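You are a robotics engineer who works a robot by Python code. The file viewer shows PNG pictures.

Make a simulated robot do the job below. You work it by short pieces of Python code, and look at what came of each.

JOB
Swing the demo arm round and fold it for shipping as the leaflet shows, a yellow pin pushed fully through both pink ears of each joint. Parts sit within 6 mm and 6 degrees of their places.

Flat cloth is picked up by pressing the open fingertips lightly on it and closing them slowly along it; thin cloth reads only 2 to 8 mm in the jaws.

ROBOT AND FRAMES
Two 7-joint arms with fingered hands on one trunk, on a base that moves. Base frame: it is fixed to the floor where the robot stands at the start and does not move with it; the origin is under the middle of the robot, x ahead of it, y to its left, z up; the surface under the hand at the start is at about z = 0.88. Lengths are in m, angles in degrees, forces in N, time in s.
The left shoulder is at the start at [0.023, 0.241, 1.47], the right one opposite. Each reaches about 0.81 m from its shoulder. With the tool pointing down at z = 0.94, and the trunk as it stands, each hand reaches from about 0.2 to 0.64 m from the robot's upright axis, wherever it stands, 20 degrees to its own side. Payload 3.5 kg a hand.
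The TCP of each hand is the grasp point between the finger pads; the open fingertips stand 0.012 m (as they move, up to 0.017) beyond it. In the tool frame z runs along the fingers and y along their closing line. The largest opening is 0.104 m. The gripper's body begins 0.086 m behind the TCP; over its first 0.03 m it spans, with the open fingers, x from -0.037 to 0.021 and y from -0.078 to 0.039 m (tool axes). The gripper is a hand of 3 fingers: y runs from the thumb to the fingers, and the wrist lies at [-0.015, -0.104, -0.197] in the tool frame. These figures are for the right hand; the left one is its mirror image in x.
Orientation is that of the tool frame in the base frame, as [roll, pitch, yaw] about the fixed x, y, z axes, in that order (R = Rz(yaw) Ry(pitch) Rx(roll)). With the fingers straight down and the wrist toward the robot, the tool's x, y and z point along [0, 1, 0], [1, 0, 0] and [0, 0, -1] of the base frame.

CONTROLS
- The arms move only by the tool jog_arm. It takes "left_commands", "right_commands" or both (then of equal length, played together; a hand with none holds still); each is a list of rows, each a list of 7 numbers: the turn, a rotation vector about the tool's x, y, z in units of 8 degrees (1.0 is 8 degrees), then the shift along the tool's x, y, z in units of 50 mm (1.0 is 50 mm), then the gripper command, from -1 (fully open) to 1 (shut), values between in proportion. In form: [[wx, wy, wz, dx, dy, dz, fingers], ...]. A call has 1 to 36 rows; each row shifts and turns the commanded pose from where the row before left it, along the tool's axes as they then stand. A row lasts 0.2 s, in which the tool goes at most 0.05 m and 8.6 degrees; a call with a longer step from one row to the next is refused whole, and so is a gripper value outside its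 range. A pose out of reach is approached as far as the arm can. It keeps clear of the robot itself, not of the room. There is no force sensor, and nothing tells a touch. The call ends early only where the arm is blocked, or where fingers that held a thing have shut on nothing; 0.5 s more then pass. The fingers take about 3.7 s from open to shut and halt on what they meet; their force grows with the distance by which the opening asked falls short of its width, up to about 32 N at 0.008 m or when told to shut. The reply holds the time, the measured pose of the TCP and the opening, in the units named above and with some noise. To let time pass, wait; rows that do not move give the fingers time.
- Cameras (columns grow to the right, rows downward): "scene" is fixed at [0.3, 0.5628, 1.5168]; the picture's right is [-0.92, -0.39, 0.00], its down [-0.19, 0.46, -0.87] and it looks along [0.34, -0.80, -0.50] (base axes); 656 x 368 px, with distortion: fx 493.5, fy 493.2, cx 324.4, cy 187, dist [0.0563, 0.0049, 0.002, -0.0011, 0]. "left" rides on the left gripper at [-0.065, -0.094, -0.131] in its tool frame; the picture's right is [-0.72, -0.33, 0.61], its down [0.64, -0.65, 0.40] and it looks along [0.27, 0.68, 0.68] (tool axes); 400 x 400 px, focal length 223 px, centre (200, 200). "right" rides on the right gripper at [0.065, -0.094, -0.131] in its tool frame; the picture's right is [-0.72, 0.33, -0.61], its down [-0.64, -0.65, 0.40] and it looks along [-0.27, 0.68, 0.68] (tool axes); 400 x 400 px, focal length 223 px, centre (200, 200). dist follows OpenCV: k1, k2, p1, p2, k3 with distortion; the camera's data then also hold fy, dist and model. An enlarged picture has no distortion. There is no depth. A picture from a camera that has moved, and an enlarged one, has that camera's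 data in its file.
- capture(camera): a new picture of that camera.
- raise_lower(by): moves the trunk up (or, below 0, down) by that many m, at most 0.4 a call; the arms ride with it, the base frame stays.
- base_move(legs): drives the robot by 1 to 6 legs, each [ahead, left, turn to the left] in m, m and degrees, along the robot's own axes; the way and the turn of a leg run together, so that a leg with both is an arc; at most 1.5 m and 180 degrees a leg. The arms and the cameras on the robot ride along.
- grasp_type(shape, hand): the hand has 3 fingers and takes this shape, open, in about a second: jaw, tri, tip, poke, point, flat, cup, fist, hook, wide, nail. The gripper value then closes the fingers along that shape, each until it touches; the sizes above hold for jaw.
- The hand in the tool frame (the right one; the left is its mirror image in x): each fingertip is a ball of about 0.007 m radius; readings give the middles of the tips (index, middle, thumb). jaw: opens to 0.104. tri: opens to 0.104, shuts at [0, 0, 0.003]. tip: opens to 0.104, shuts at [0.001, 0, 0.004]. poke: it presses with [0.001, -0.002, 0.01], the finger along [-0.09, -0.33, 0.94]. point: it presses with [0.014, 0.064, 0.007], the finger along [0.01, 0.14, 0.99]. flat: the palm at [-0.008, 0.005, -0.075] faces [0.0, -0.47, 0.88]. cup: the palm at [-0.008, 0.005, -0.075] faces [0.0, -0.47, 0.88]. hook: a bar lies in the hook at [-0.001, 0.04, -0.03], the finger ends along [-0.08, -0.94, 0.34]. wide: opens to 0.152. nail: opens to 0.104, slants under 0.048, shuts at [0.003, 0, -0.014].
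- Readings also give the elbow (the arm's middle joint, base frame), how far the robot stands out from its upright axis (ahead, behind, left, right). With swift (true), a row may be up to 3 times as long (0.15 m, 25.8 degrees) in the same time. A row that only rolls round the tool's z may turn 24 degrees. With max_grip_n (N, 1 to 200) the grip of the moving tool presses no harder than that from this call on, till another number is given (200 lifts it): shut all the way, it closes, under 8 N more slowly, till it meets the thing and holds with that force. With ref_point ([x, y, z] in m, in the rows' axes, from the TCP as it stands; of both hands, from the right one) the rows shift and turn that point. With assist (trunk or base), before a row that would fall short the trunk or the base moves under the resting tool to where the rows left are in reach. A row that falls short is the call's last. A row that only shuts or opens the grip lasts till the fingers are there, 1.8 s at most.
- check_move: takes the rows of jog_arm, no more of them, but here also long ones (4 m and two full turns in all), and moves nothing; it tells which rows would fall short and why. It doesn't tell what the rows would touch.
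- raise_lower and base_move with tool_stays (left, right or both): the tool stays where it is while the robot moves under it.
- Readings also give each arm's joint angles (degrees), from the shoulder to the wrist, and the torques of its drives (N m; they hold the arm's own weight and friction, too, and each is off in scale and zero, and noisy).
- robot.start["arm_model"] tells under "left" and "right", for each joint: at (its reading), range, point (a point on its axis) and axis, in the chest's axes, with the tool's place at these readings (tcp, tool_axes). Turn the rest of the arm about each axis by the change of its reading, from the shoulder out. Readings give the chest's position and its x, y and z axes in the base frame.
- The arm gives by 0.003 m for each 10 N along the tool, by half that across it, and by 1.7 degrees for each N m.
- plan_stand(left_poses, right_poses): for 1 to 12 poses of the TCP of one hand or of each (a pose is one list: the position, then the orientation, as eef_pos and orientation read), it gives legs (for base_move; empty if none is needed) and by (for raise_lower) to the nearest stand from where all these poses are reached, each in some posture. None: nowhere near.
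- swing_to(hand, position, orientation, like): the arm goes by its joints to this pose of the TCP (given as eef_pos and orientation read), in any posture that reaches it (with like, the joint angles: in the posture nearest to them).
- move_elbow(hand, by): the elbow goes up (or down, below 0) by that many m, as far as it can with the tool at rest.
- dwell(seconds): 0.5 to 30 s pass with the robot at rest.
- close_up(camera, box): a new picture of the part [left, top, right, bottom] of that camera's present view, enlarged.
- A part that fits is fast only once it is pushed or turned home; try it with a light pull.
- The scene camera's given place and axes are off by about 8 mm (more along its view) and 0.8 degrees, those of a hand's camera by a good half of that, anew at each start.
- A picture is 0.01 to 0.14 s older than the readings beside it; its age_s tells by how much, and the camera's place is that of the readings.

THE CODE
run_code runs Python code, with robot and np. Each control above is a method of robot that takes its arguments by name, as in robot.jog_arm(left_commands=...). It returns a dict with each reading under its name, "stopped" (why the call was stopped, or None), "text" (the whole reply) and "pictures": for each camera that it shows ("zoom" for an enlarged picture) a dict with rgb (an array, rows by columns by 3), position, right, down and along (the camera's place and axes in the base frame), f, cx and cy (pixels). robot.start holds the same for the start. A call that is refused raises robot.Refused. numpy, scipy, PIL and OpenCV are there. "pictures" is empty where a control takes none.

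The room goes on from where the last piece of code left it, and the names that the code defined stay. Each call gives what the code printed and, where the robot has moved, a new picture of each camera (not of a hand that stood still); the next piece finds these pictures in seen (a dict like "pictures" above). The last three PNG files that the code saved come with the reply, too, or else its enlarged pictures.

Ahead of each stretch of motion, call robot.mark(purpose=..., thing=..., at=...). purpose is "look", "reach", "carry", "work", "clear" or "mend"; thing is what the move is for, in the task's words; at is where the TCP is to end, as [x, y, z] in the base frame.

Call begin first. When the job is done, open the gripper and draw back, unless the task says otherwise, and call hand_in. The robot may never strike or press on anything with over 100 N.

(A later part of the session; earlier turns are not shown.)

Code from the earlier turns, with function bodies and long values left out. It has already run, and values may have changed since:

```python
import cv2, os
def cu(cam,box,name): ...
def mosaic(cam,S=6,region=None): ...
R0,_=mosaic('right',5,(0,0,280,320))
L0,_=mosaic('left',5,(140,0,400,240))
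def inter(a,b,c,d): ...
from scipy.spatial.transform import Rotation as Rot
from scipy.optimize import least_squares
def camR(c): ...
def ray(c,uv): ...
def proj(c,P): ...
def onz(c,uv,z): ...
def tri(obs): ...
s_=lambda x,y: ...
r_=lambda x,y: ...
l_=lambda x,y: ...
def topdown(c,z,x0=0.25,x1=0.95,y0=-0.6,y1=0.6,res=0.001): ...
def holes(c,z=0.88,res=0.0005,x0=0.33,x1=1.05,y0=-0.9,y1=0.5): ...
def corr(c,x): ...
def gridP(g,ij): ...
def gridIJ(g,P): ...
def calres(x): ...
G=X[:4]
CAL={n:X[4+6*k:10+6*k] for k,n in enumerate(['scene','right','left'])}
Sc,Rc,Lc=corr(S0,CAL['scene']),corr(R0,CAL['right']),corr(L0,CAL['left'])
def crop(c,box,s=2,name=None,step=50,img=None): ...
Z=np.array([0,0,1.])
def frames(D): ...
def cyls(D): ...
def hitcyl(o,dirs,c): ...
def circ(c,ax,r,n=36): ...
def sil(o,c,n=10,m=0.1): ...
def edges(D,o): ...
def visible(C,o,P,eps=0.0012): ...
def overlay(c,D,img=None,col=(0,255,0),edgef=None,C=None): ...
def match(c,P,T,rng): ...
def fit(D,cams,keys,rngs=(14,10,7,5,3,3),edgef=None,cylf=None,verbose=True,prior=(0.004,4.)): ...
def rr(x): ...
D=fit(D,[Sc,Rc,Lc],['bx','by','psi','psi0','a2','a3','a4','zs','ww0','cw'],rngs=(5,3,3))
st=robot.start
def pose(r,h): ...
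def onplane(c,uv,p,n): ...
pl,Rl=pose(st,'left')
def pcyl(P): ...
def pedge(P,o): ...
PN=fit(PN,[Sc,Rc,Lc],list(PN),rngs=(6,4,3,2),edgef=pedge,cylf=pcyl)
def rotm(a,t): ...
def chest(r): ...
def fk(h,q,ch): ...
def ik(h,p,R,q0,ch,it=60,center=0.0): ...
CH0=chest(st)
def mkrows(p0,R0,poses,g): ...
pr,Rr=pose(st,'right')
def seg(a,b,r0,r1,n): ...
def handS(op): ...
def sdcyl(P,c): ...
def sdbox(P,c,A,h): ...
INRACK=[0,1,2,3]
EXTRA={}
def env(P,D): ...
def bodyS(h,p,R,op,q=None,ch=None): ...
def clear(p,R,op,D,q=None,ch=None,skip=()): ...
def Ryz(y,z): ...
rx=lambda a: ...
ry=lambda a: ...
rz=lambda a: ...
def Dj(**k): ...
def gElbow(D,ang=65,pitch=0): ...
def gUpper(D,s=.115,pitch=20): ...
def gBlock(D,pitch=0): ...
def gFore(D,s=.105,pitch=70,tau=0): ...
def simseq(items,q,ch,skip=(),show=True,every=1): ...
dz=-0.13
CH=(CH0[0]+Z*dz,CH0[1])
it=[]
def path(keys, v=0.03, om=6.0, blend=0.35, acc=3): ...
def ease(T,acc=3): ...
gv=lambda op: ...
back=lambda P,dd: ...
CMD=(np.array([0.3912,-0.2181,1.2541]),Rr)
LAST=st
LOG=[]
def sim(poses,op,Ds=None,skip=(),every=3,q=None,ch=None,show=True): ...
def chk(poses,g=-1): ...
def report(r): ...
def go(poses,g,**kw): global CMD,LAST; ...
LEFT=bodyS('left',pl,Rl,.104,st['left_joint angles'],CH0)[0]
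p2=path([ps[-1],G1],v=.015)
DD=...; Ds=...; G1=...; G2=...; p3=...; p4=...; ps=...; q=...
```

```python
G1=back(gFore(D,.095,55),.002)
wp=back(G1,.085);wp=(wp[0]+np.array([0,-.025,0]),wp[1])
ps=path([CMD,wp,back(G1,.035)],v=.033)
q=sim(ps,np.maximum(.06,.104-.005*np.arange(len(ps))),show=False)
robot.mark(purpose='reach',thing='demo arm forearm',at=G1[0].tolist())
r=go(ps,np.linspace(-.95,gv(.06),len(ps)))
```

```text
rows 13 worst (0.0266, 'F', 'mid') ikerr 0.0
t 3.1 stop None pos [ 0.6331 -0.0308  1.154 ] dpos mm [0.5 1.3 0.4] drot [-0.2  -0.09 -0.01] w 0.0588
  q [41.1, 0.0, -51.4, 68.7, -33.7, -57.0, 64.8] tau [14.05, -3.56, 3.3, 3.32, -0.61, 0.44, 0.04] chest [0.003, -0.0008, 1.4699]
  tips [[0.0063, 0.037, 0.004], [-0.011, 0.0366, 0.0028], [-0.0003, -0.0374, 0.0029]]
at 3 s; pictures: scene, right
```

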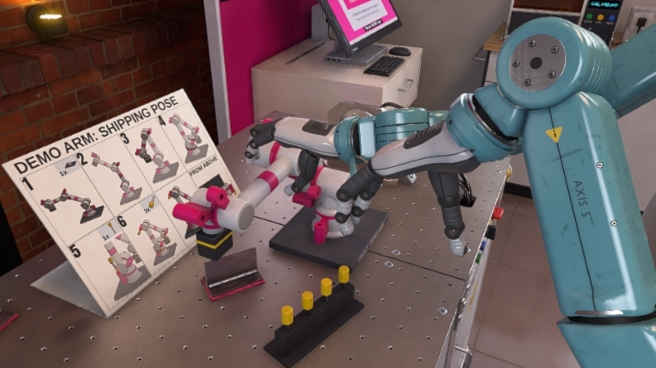

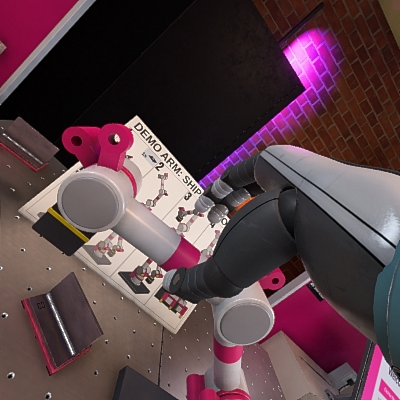

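```python
def shot(cam,region=None,S=None):
    c,_=mosaic(cam,S or (6 if cam=='scene' else 4),region);cc=corr(c,CAL[cam]);cc['raw']={k:v for k,v in c.items() if k!='rgb'};return cc
def occl(c,P,r=None):
    # points hidden by my own hands
    r=r or LAST;o=c['position'];v=P-o;L=np.linalg.norm(v,axis=1);v=v/L[:,None];hid=np.zeros(len(P),bool)
    for h in('left','right'):
        H,nm=bodyS(h,*pose(r,h),r[h+'_gripper_width'],r[h+'_joint angles'],chest(r))
        keep=np.array([n!='cam' for n in nm])&(np.linalg.norm(H[:,:3]-o,axis=1)>H[:,3]+.005);H=H[keep]
        t=v@(H[:,:3]-o).T;d2=((H[:,:3]-o)**2).sum(1)[None]-t**2
        hid|=((d2<(H[:,3]+.002)[None]**2)&(t>0)&(t<L[:,None])).any(1)
    return hid
def holeobs(c):
    P,uv,_=holes(c,G[2])
    if len(P)==0: return np.zeros((0,3)),np.zeros((0,2))
    ij,e=gridIJ(G,P);ok=e<0.25;return gridP(G,ij[ok]),uv[ok]
def locate(D,cams,free,keys=(),rngs=(14,9,6,4,3),prior=5.,useholes=True):
    D=dict(D);keys=list(keys);cams=list(cams);nk=len(keys)
    sc=np.array([1. if (k[0]=='a' or k.startswith('psi')) else .001 for k in keys]);x00=np.array([D[k] for k in keys])/sc if nk else np.zeros(0)
    for c in cams:
        if 'sm' not in c: c['sm']=cv2.GaussianBlur(c['rgb'],(0,0),0.8).astype(np.float32)
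    HO={i:holeobs(cams[i]) for i in free} if useholes else {}
    cs=np.r_[[.001]*3,[.002]*3];x=np.r_[x00,np.zeros(6*len(free))]
    def un(x):
        DD=dict(D);DD.update(zip(keys,x[:nk]*sc));cc=list(cams)
        for j,i in enumerate(free):cc[i]=corr(cams[i],x[nk+6*j:nk+6*j+6]*cs)
        return DD,cc
    for rng in rngs:
        DD,cc=un(x);M=[]
        for c in cc:
            P,T=edges(DD,c['position']);ok=visible({**cyls(DD),**EXTRA},c['position'],P)&((P-c['position'])@c['along']>0.02)&~occl(c,P);q,n,o2=match(c,P,T,rng);M.append((q,n,ok&o2))
        def res(x):
            DD,cc=un(x);r=[]
            for c,(q,n,ok) in zip(cc,M):
                P,_=edges(DD,c['position']);r.append(((proj(c,P[ok])-q[ok])*n[ok]).sum(1))
            for i,(P,uv) in HO.items():
                if len(P): r+=[(proj(cc[i],P)-uv).ravel()]*2
            return np.concatenate(r+[(x[:nk]-x00)/prior,x[nk:]/5])
        s=least_squares(res,x,loss='cauchy',f_scale=max(rng/4,1),max_nfev=10,diff_step=None);x=s.x
    DD,cc=un(x);sd=np.sqrt(np.diag(np.linalg.inv(s.jac.T@s.jac)))
    print('n',[int(m[2].sum()) for m in M],'holes',[len(v[0]) for v in HO.values()],'med',np.median(np.abs(s.fun)).round(2),{k:(round(float(DD[k]),4),round(float(e),2)) for k,e in zip(keys,sd)})
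    for i in free: print(' cam',i,'shift mm',((cc[i]['position']-cams[i]['position'])*1000).round(1),'rot',np.degrees(Rot.from_matrix(camR(cc[i])@camR(cams[i]).T).as_rotvec()).round(2))
    return DD,cc
S1=shot('scene',(160,90,400,260));R1=shot('right')
_,(S1c,R1c)=locate(D,[S1,R1],[1])
HE=[(CMD,pose(LAST,'right'),R1c['position'],camR(R1c),R1['raw'])]
crop(S1,(1000,600,2400,1500),1.3,'a.png',100,overlay(S1,D));crop(R1,(0,400,1300,1600),1.2,'b.png',100,overlay(R1c,D))
p,R=CMD
print([proj(S1,p+R@np.array(t)).round(0) for t in LAST['right_fingertips']],[proj(R1c,p+R@np.array(t)).round(0) for t in LAST['right_fingertips']])
print('cam in tool',(R1c['position']-p)@R,(Rc['position']-pr)@Rr)
```

```text
n [426, 305] holes [18] med 0.5 {}
 cam 1 shift mm [-1.7 -0.9  1.1] rot [-0.03  0.01 -0.16]
[array([1502.,  969.]), array([1542.,  935.]), array([1736., 1146.])] [array([800., 816.]), array([855., 863.]), array([ 688., 1124.])]
cam in tool [ 0.0635 -0.0997 -0.1351] [ 0.0642 -0.0993 -0.1334]
at 3 s; pictures: a.png, b.png
```

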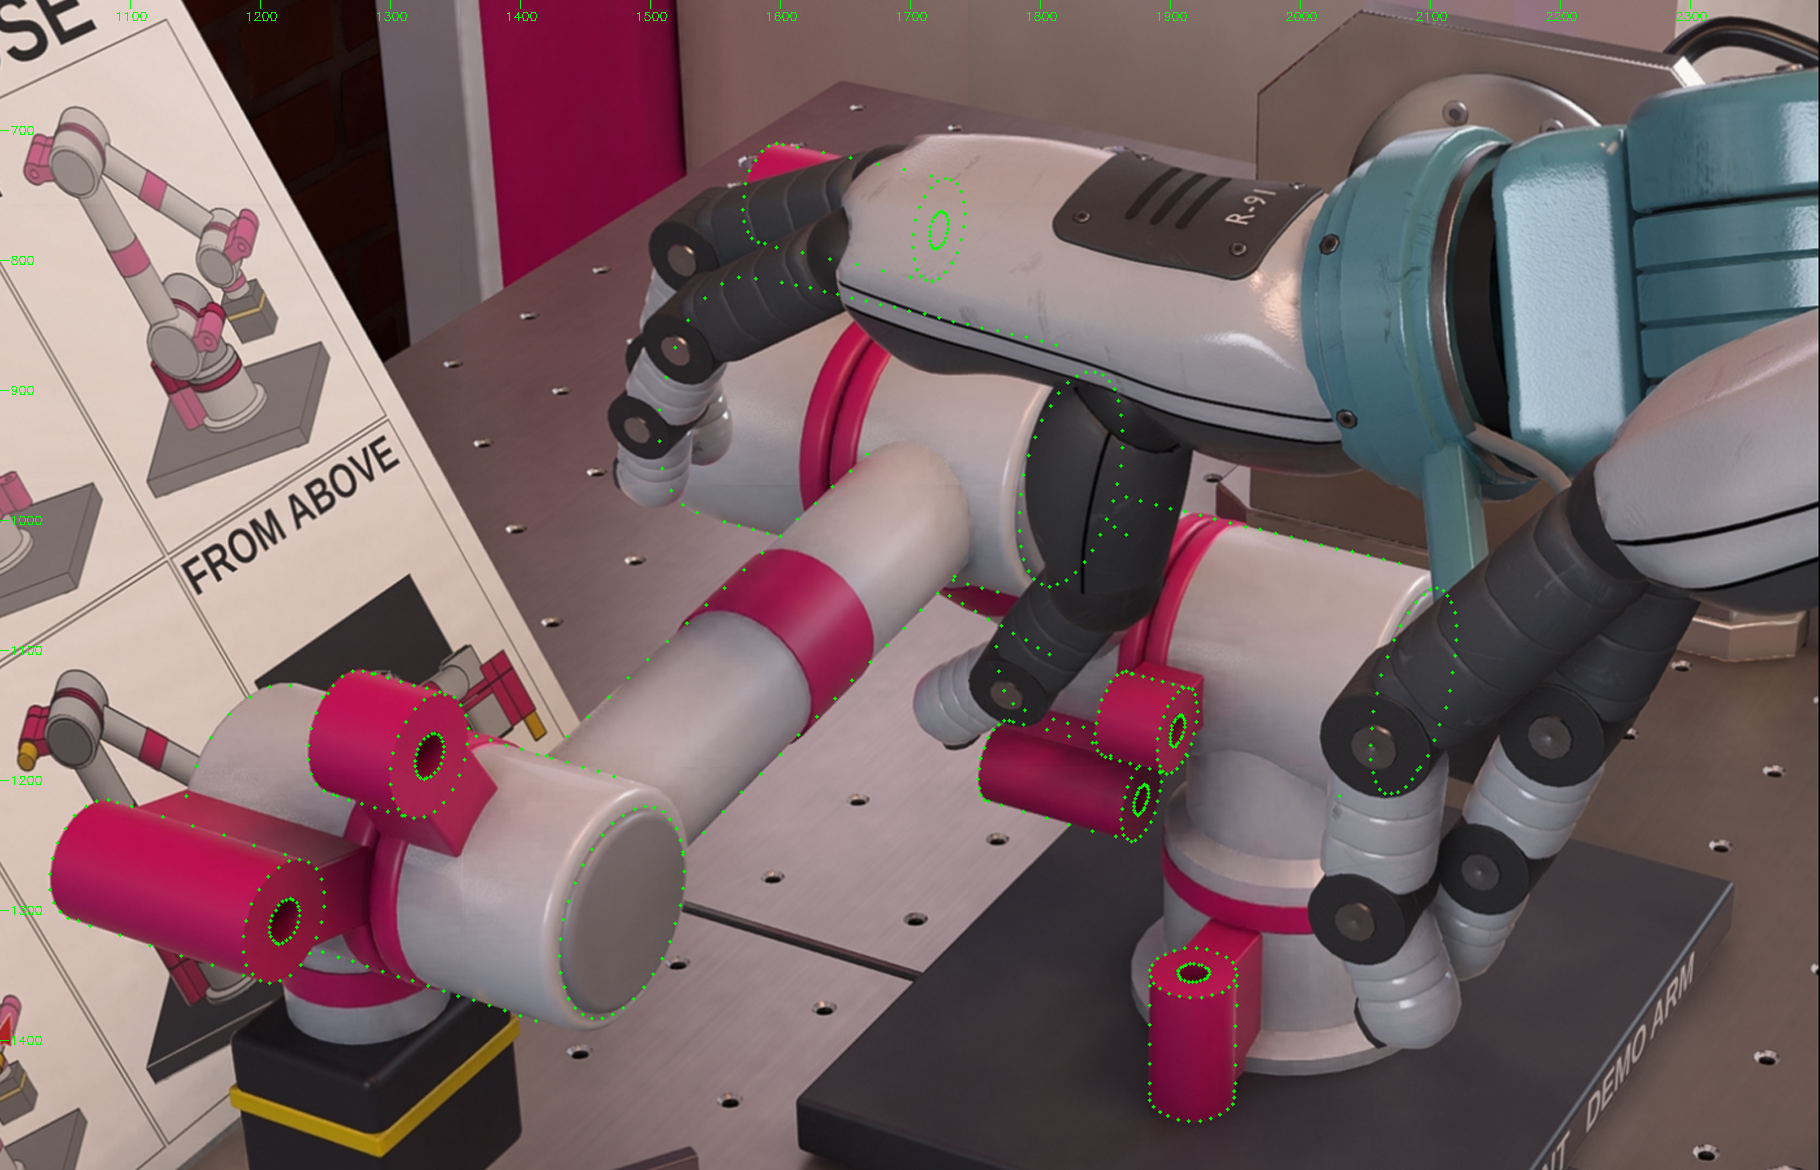

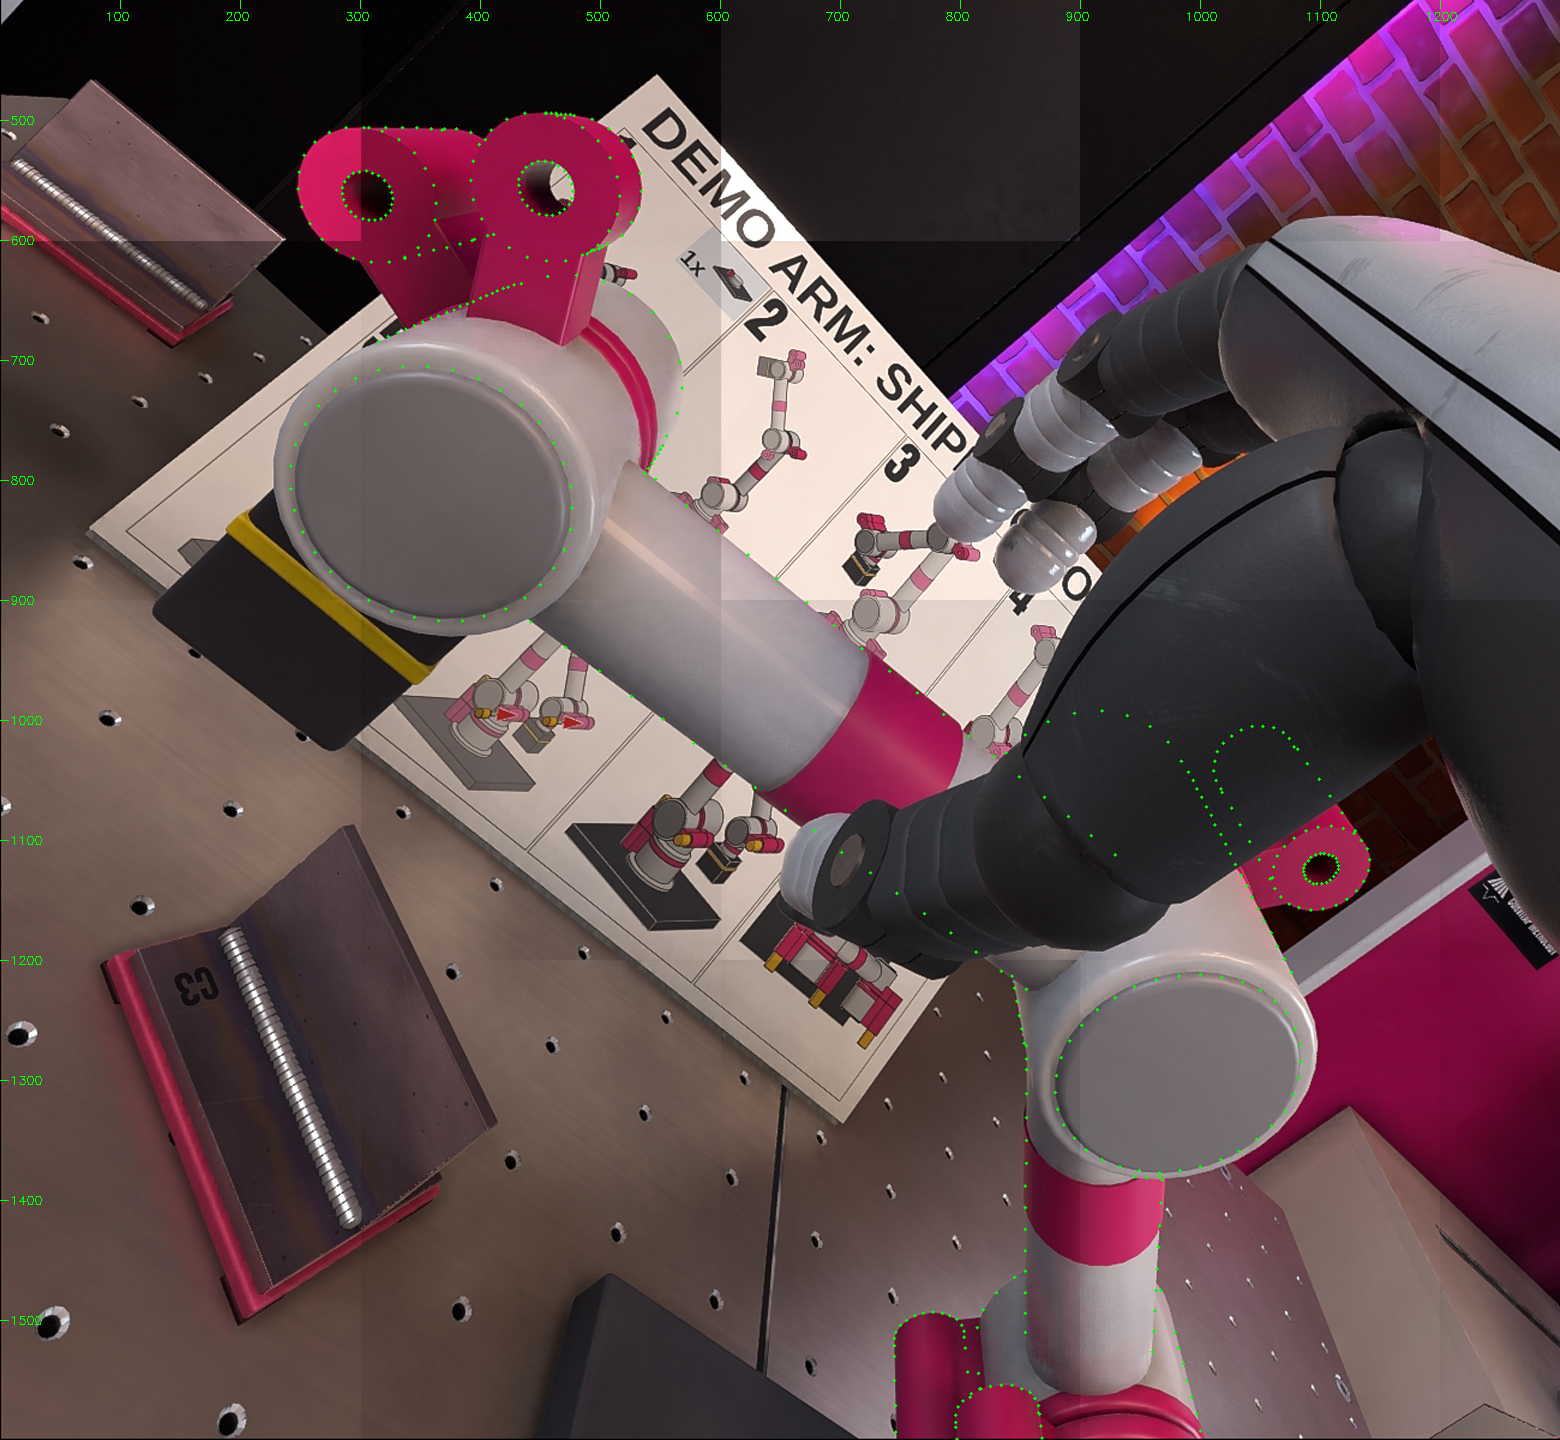

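```python
p,R=CMD
for nm,a,b,t in [('idx',(1502,963),(808,823),(.006,.0365,.0037)),('mid',(1540,933),(858,866),(-.011,.0367,.0035))]:
    P,e=tri([(S1,a),(R1c,b)]);print(nm,(P-p-R@np.array(t))*1000,e)
OFF=np.array([0.,0.,0.001])   # picture frame minus robot frame
rb=lambda P:(P[0]-OFF,P[1])
ps=path([CMD,rb(G1)],v=.014)
r=go(ps+[ps[-1]],list(np.linspace(gv(.058),gv(.044),len(ps)))+[1])
print(r['text'])
```

```text
idx [ 2.5811 -3.1567 -0.1873] [0.2 0.2]
mid [ 1.0709 -1.706   0.064 ] [0.1 0.1]
t 6.1 stop None pos [ 0.6518 -0.0381  1.1222] dpos mm [-0.7 -2.1 -1.8] drot [ 0.13  0.29 -0.45] w 0.022
  q [44.5, -1.7, -54.5, 56.1, -35.5, -51.1, 73.4] tau [16.1, -5.79, 2.72, 4.38, -0.76, 1.06, -0.01] chest [0.0027, -0.0012, 1.4699]
  tips [[0.0143, 0.0183, 0.0036], [-0.0111, 0.0185, 0.0031], [0.0016, -0.0198, 0.0029]]
time_s: 6.1
left_eef_pos: [0.3927, 0.1189, 1.2086]
left_orientation: [-180.0, 0.0, 90.0]
left_gripper_width: 0.104
left_shape: jaw
left_fingertips: [[-0.0059, 0.0585, 0.0031], [0.0114, 0.0599, 0.0036], [0.0002, -0.0591, 0.0018]]
left_joint angles: [21.2, 6.9, -28.7, 131.5, -2.2, -114.0, 28.5]
left_joint torques: [7.77, -1.89, 1.01, 3.43, -0.25, 0.48, -0.09]
left_elbow: [0.148, 0.2632, 1.1972]
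right_eef_pos: [0.6518, -0.0381, 1.1222]
right_orientation: [145.3, 5.0, 85.7]
right_gripper_width: 0.022
right_shape: jaw
right_fingertips: [[0.0143, 0.0183, 0.0036], [-0.0111, 0.0185, 0.0031], [0.0016, -0.0198, 0.0029]]
right_joint angles: [44.5, -1.7, -54.5, 56.1, -35.5, -51.1, 73.4]
right_joint torques: [16.1, -5.79, 2.72, 4.38, -0.76, 1.06, -0.01]
right_elbow: [0.2452, -0.2061, 1.2654]
right joints allow a turn about the tool's z of: [40.0, -60.0]
trunk travel left (down, up): [-0.564, 0.19]
robot x, y, heading: [0.0004, -0.0002, -0.0]
stands out: [0.687, 0.24, 0.33, 0.304]
chest position: [0.0027, -0.0012, 1.4699]
chest axes: [[1.0, -0.0002, -0.0098], [0.0002, 1.0, 0.0004], [0.0098, -0.0004, 1.0]]
at 6 s; pictures: scene, right
```

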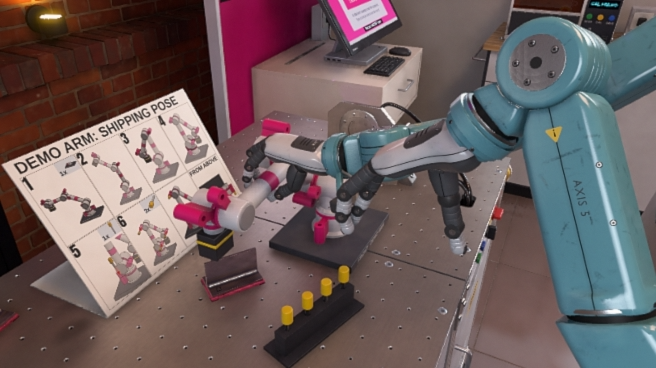

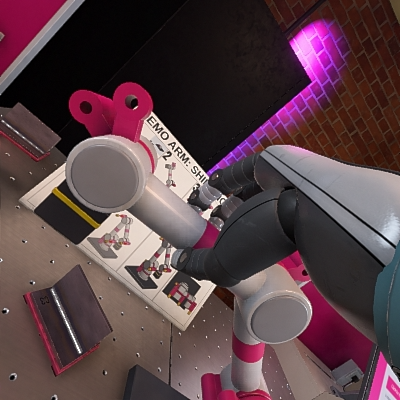

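```python
S1=shot('scene',(160,90,400,260));R1=shot('right')
D2,(S1c,R1c)=locate(D,[S1,R1],[1],['psi','a2','a3','a4'])
crop(S1,(1350,750,2000,1300),2.2,'a.png',100);crop(R1,(500,700,1200,1300),2,'b.png',100)
p,R=pose(LAST,'right');print((gFore(D2,.095,55)[0]-p)@R)
```

```text
n [446, 253] holes [19] med 0.5 {'psi': (86.3612, 0.01), 'a2': (39.9348, 0.02), 'a3': (-5.1601, 0.02), 'a4': (-90.1091, 0.06)}
 cam 1 shift mm [-2.1 -2.1  1.9] rot [ 0.01  0.1  -0.22]
[ 0.0019  0.0013 -0.0008]
at 6 s; pictures: a.png, b.png
```

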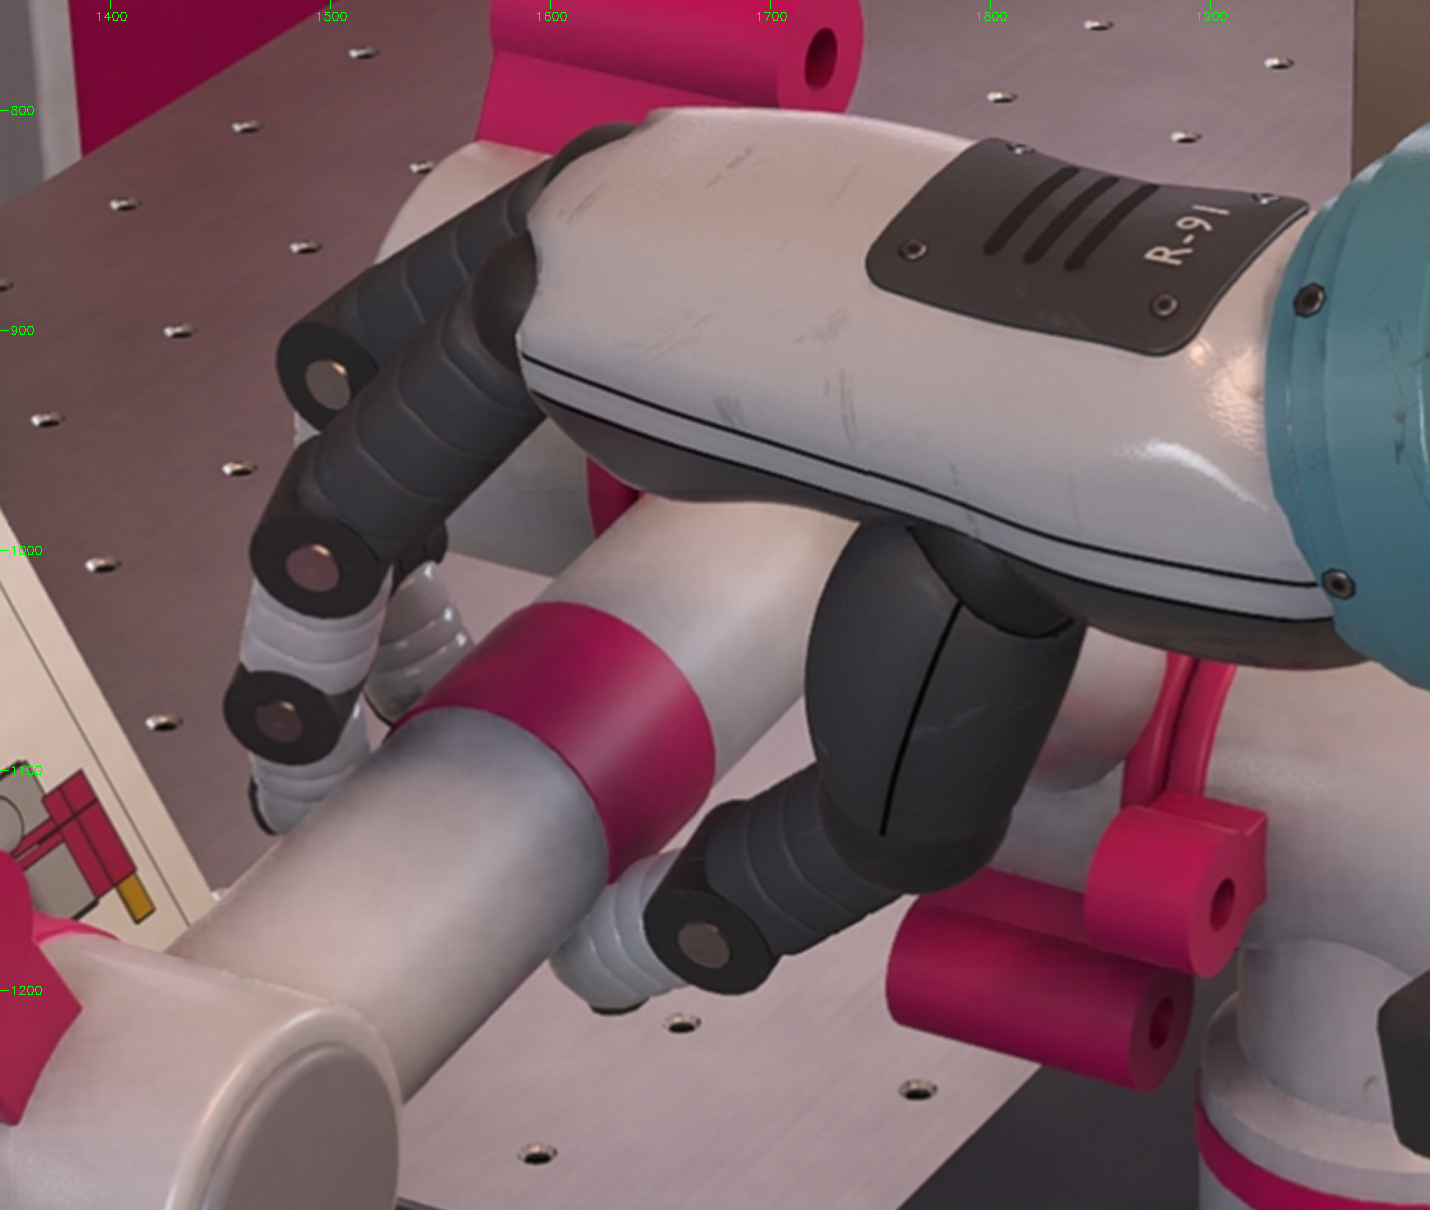

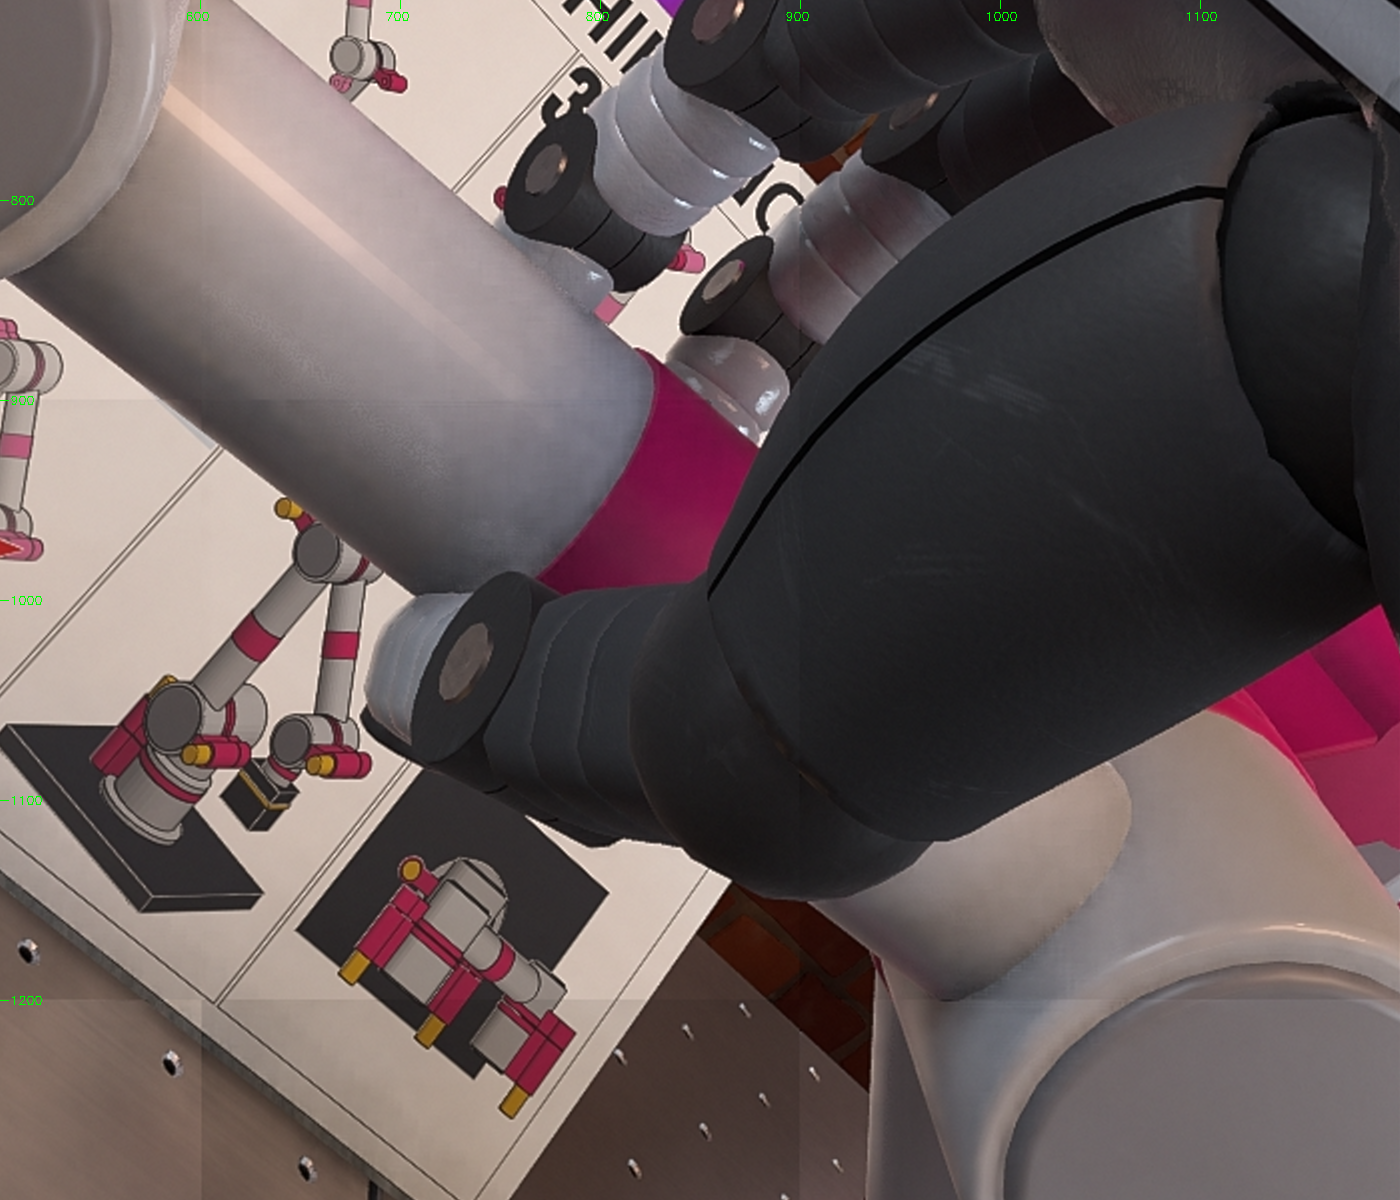

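```python
D=D2
def arc(P,c,ax,deg,om=4.0,v=0.02):
    rad=np.linalg.norm(np.cross(P[0]-c,ax));T=max(abs(deg)/om,abs(np.radians(deg))*rad/v)
    return [(c+rotm(ax,np.radians(deg*s))@(P[0]-c),rotm(ax,np.radians(deg*s))@P[1]) for s in ease(T)]
u,w,d,B,S,E,W=frames(D)
ps=arc(CMD,S-OFF,-w,18,om=3)
robot.mark(purpose='work',thing='demo arm shoulder (raise the upper arm)',at=arc(CMD,S-OFF,-w,50)[-1][0].tolist())
r=go(ps,1)
S1=shot('scene',(160,20,400,280));R1=shot('right')
D2,(S1c,R1c)=locate(Dj(a2=D['a2']+17.3,a3=D['a3']+17.3,a4=D['a4']+17.3),[S1,R1],[1],['psi','a2','a3','a4','bx','by'],rngs=(25,16,10,6,4,3))
crop(S1,(1000,150,2400,1650),1,'a.png',100,overlay(S1,D2))
```

```text
t 8.4 stop None pos [ 0.6512 -0.0844  1.1938] dpos mm [ 1.9  1.2 -1. ] drot [ 0.02  0.22 -0.47] w 0.0198
  q [40.3, 10.9, -44.3, 80.0, -19.8, -50.9, 69.7] tau [21.37, -2.77, 6.7, 7.36, -2.05, 1.99, 0.14] chest [0.0047, -0.001, 1.4692]
  tips [[0.0133, 0.0145, 0.0038], [-0.0102, 0.0178, 0.0035], [0.0033, -0.0196, 0.0033]]
n [348, 139] holes [24] med 0.5 {'psi': (86.5354, 0.03), 'a2': (57.4886, 0.02), 'a3': (12.5599, 0.03), 'a4': (-71.8479, 0.11), 'bx': (0.6275, 0.05), 'by': (-0.283, 0.08)}
 cam 1 shift mm [-2.5 -1.4  2.4] rot [-0.11  0.12 -0.06]
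at 8 s; pictures: scene, right, a.png
```

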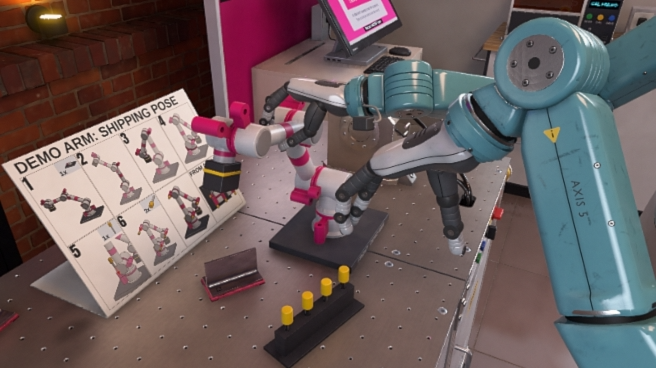

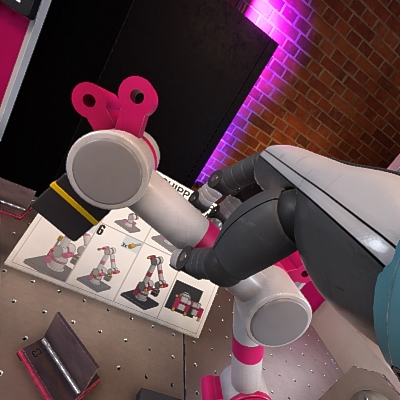

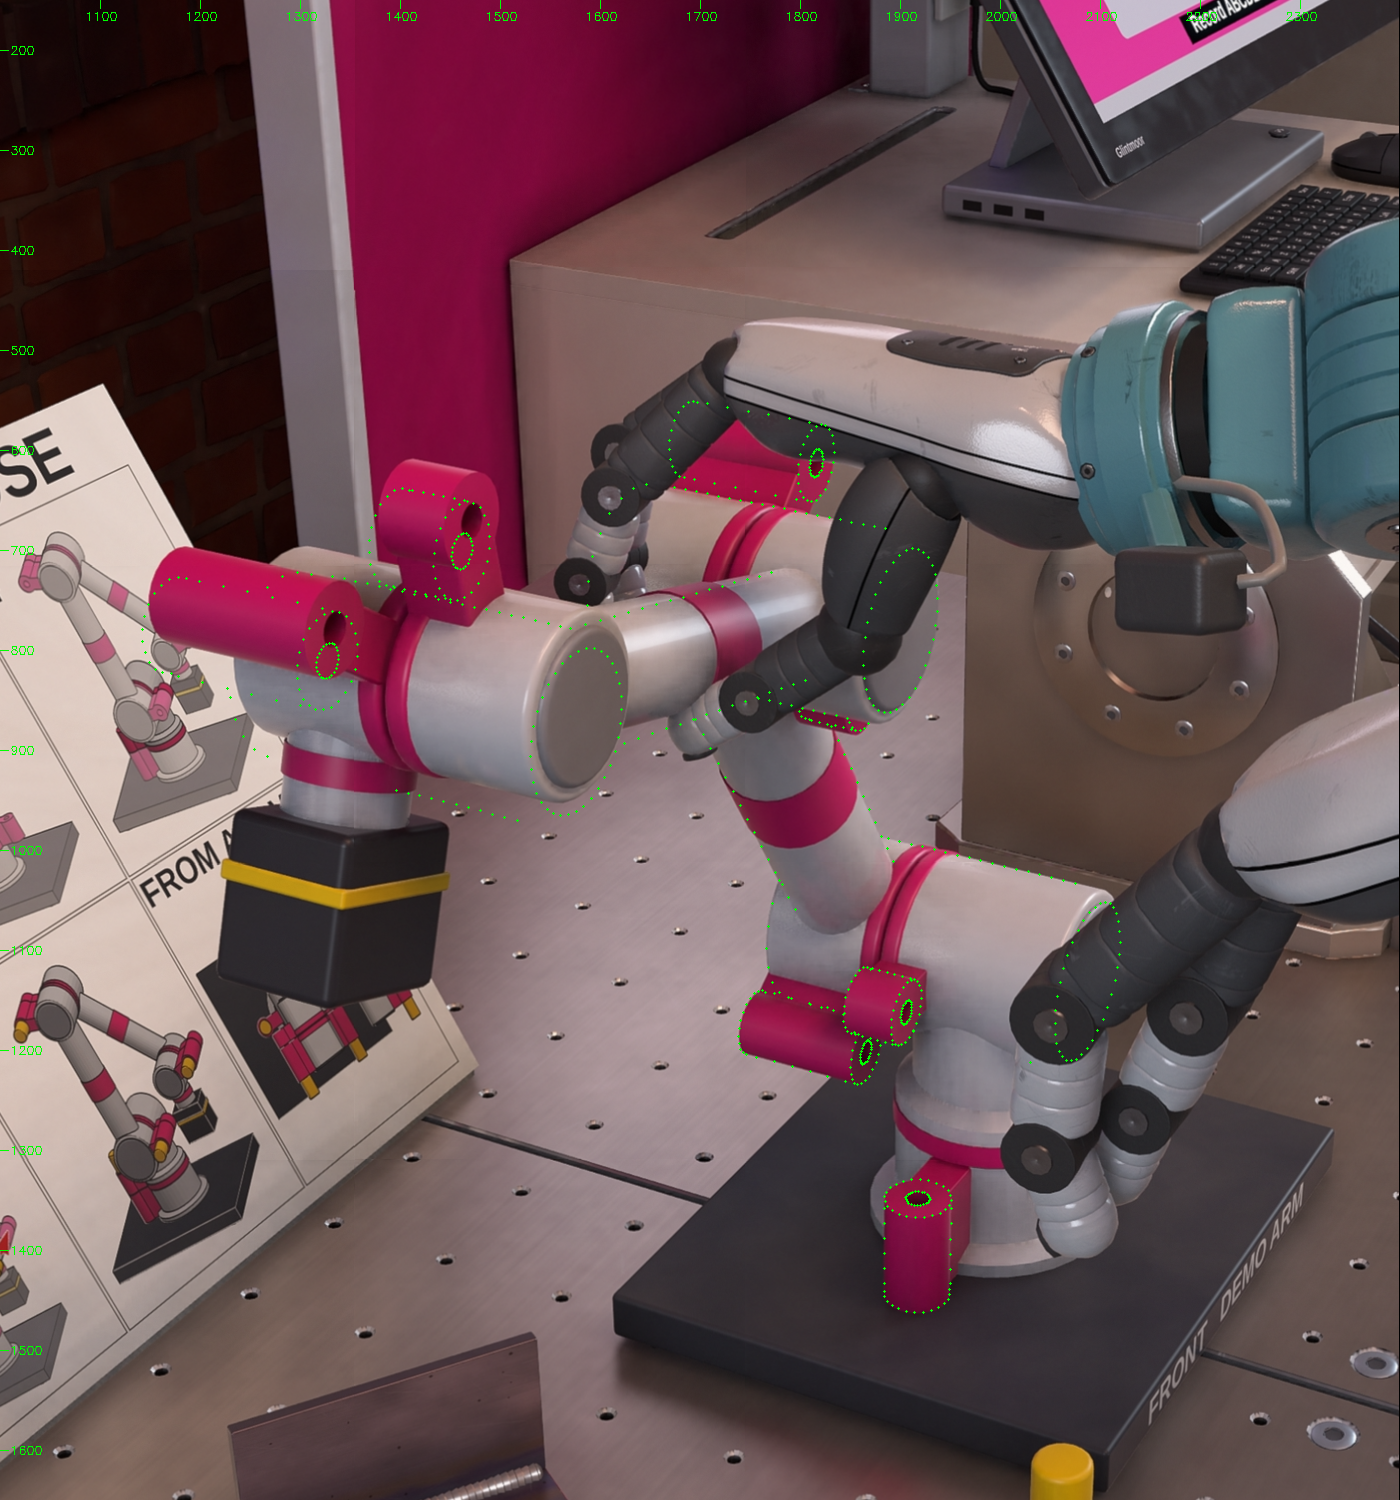

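```python
def score(D,c):
    if 'sm2' not in c: c['sm2']=cv2.GaussianBlur(c['rgb'],(0,0),1.5).astype(np.float32)
    P,T=edges(D,c['position']);ok=visible(cyls(D),c['position'],P)&((P-c['position'])@c['along']>0.02);P,T=P[ok],T[ok]
    uv=proj(c,P);t=proj(c,P+T*1e-4)-uv;t/=np.linalg.norm(t,axis=1)[:,None]+1e-12;n=np.stack([-t[:,1],t[:,0]],1)
    q=(uv[:,None]+np.array([-2,2])[None,:,None]*n[:,None]).astype(np.float32);pr=cv2.remap(c['sm2'],q[...,0],q[...,1],cv2.INTER_LINEAR)
    return np.minimum(np.linalg.norm(pr[:,0]-pr[:,1],axis=1),40).sum()
def coarse(D,c,keys,span=6,step=.25):
    D=dict(D);chain={'psi':['psi'],'a2':['a2','a3','a4'],'a3':['a3','a4'],'a4':['a4']}
    for k in keys:
        def mk(a):
            DD=dict(D)
            for j in chain[k]:DD[j]+=a
            return DD
        D=max((mk(a) for a in np.arange(-span,span+.01,step)),key=lambda x:score(x,c))
    return D
D2=coarse({**D2,'bx':D['bx'],'by':D['by']},S1,['a3','a4'])
D2,(S1c,R1c)=locate(D2,[S1,R1],[1],['psi','a2','a3','a4'])
p,R=pose(LAST,'right');print('tube in tool',(gFore(D2,.095,55)[0]-OFF-p)@R)
crop(S1,(1100,400,2100,1200),1.5,'a.png',100,overlay(S1,D2));crop(R1,(200,300,1300,1500),1.2,'b.png',100,overlay(R1c,D2))
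```

```text
n [524, 248] holes [24] med 0.5 {'psi': (86.742, 0.01), 'a2': (57.4914, 0.02), 'a3': (14.7072, 0.02), 'a4': (-70.3161, 0.05)}
 cam 1 shift mm [-2.3 -2.2  1.6] rot [-0.08  0.07 -0.07]
tube in tool [-0.     -0.0016 -0.003 ]
at 8 s; pictures: a.png, b.png
```

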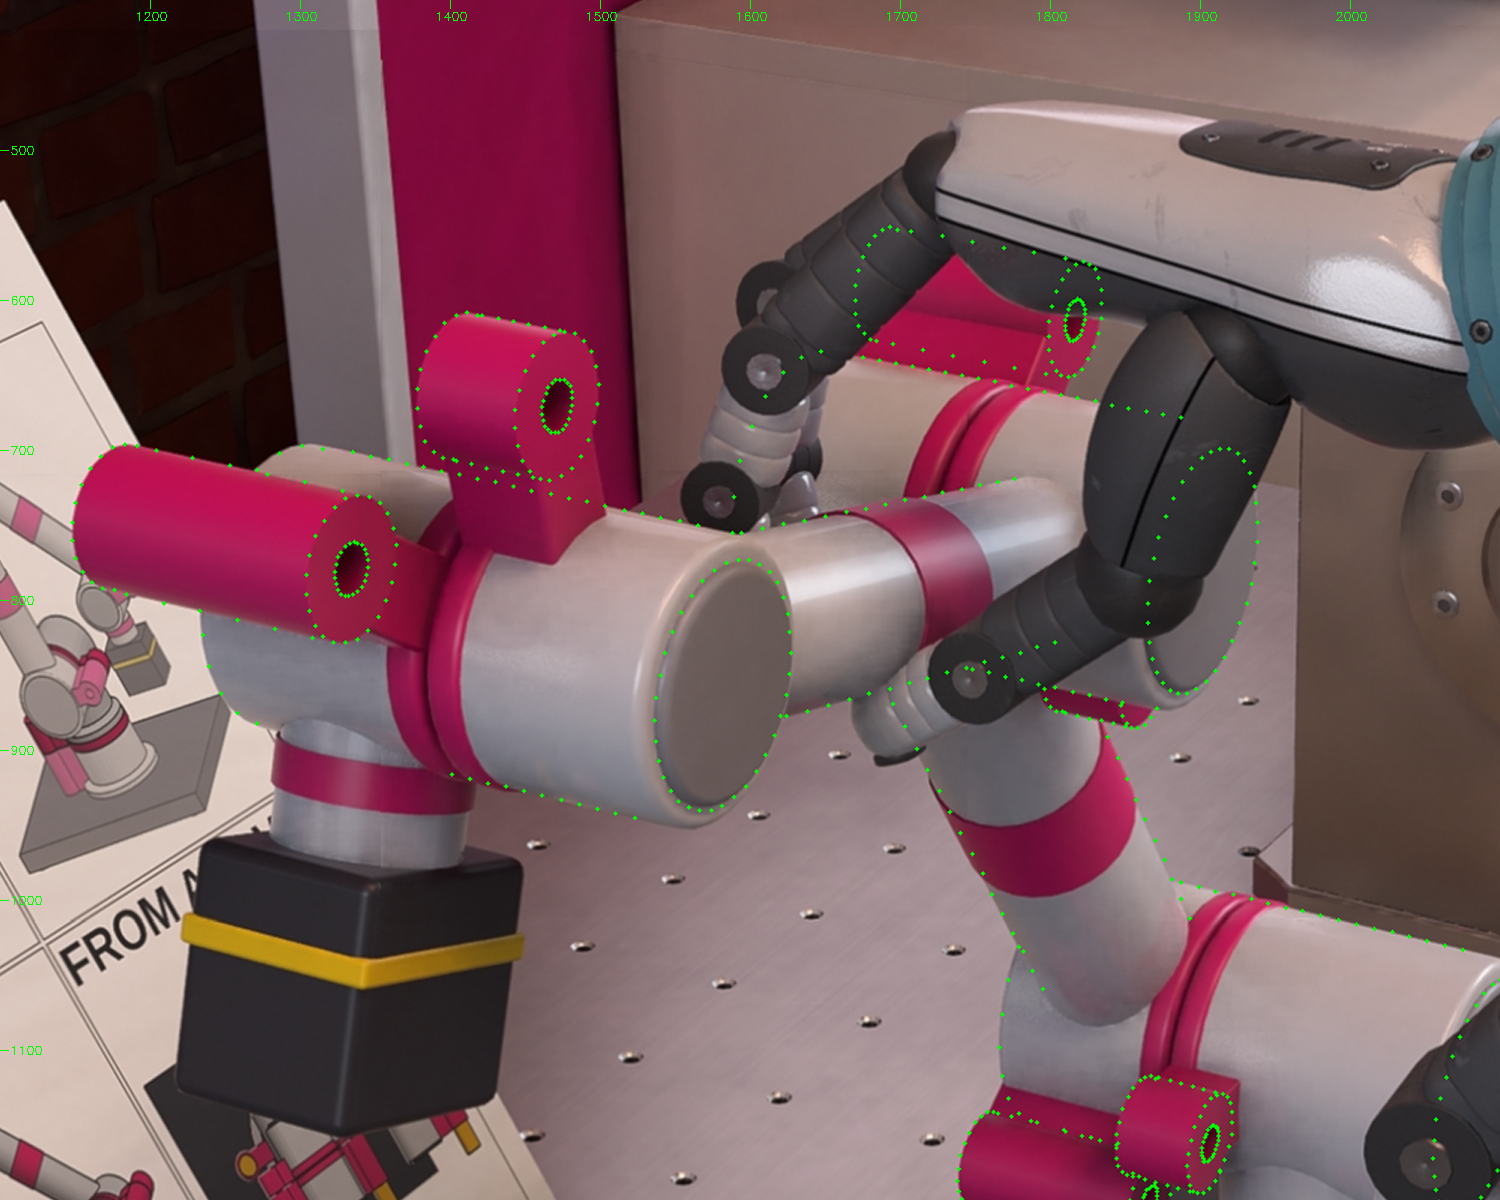

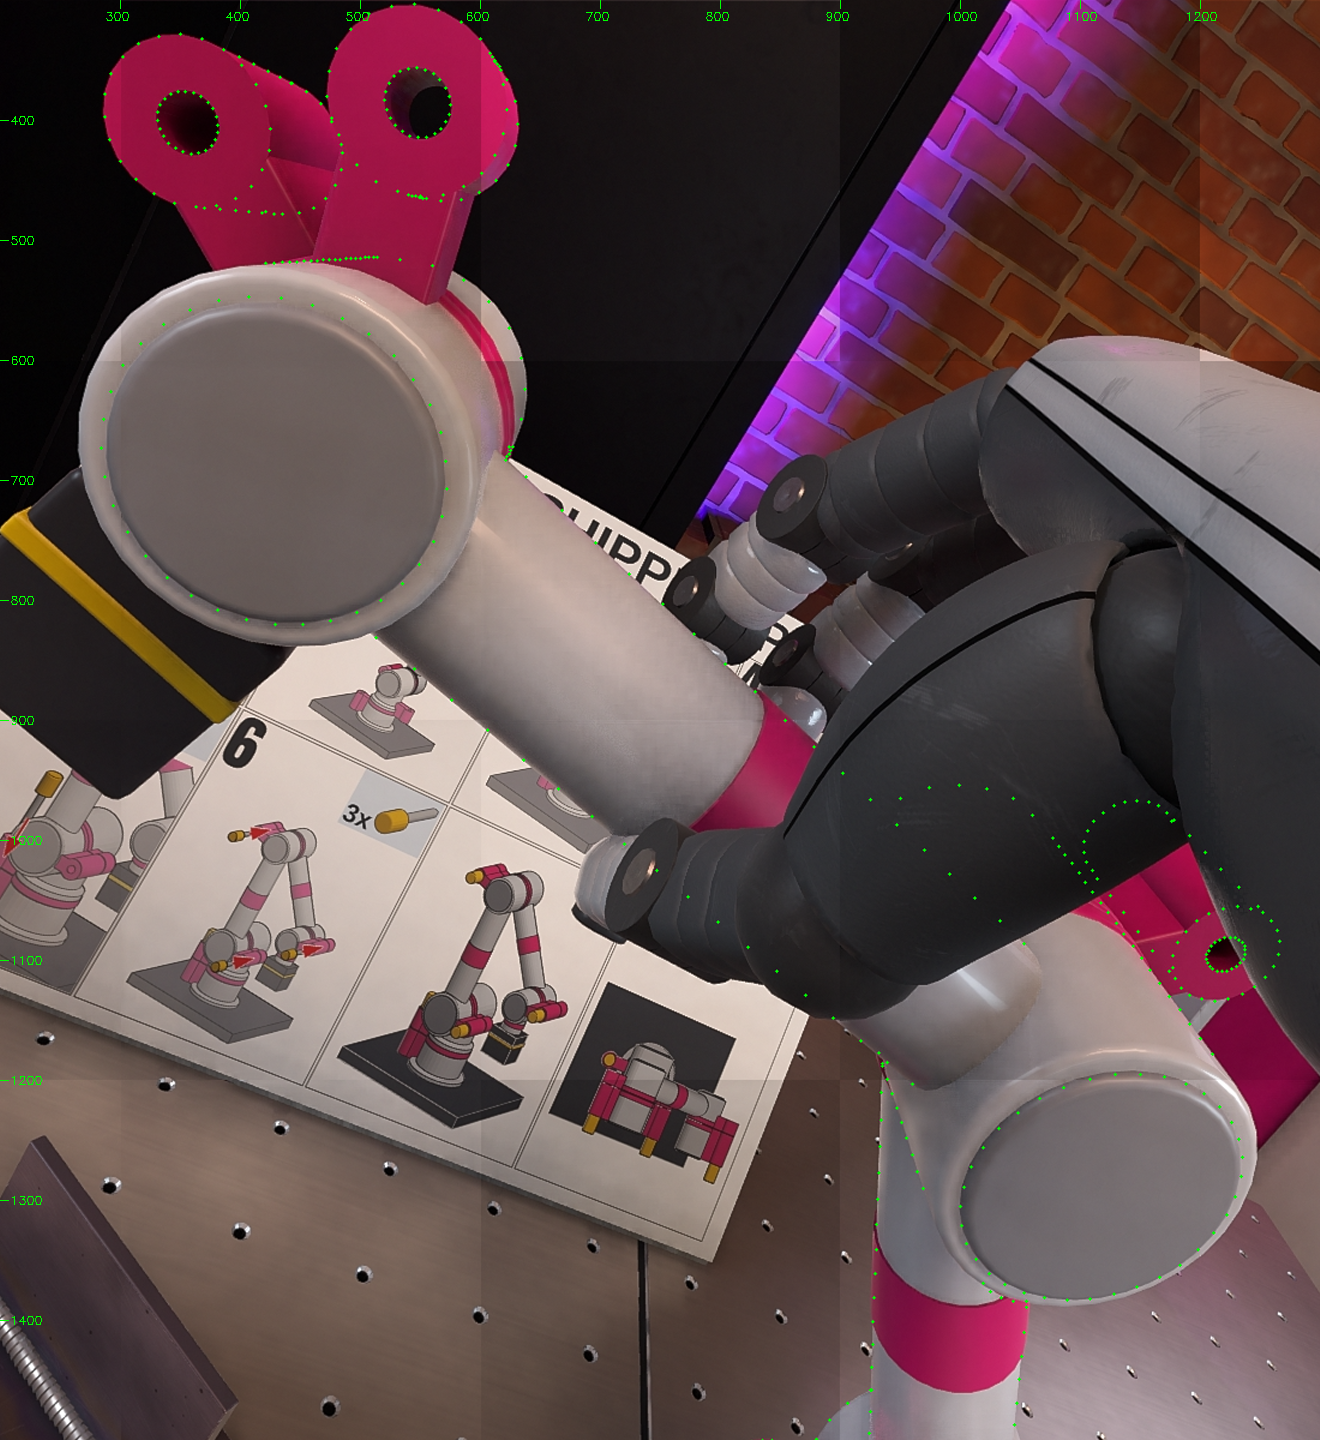

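```python
D=D2;u,w,d,B,S,E,W=frames(D)
def look(Dg,reg=(160,0,400,270),ck=('a2','a3','a4'),span=4,keys=('psi','a2','a3','a4')):
    global S1,R1,R1c
    S1=shot('scene',reg);R1=shot('right')
    Dg=coarse(Dg,S1,ck,span)
    Dg,(_,R1c)=locate(Dg,[S1,R1],[1],keys,rngs=(20,14,9,6,4,3))
    HE.append((CMD,pose(LAST,'right'),R1c['position'],camR(R1c),R1['raw']))
    print('errors: base %.2f shoulder %.2f elbow %.2f wrist %.2f'%(Dg['psi']-Dg['psi0']-180,Dg['a2']-90,Dg['a3']-Dg['a2']+140,Dg['a4']-Dg['a3']+40))
    return Dg
def around(c,P,half,s,name=None,img=None):
    uv=proj(c,P);return crop(c,(uv[0]-half,uv[1]-half,uv[0]+half,uv[1]+half),s,name,50,img)
a=31.3
r=go(arc(CMD,S-OFF,-w,a,om=3),1)
D2=look(Dj(a2=D['a2']+a,a3=D['a3']+a,a4=D['a4']+a))
p,R=pose(LAST,'right');print('tube in tool',(gFore(D2,.095,55)[0]-OFF-p)@R)
ov=overlay(S1,D2);crop(S1,(1200,0,2400,1500),1,'a.png',100,ov);around(S1,cyls(D2)['sS'][1],130,5,'b.png')
```

```text
t 11.7 stop None pos [ 0.6443 -0.2072  1.274 ] dpos mm [2.3 6.9 4.1] drot [0.31 0.03 0.06] w 0.0152
  q [34.6, 31.5, -28.5, 93.8, 12.4, -37.3, 75.9] tau [15.02, 6.11, 8.06, 3.14, -0.97, 0.99, -0.01] chest [0.0055, 0.0014, 1.4696]
  tips [[0.0044, 0.0062, 0.0004], [-0.0099, 0.004, -0.0017], [-0.0013, -0.0038, -0.0021]]
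n [255, 55] holes [22] med 0.5 {'psi': (87.7058, 0.05), 'a2': (86.4834, 0.05), 'a3': (40.6446, 0.03), 'a4': (-43.294, 0.16)}
 cam 1 shift mm [-1.9  0.8 -0.2] rot [-0.37 -0.25 -0.34]
errors: base -178.64 shoulder -3.52 elbow 94.16 wrist -43.94
tube in tool [-0.0014 -0.0109  0.0077]
at 12 s; pictures: scene, right, a.png, b.png
```

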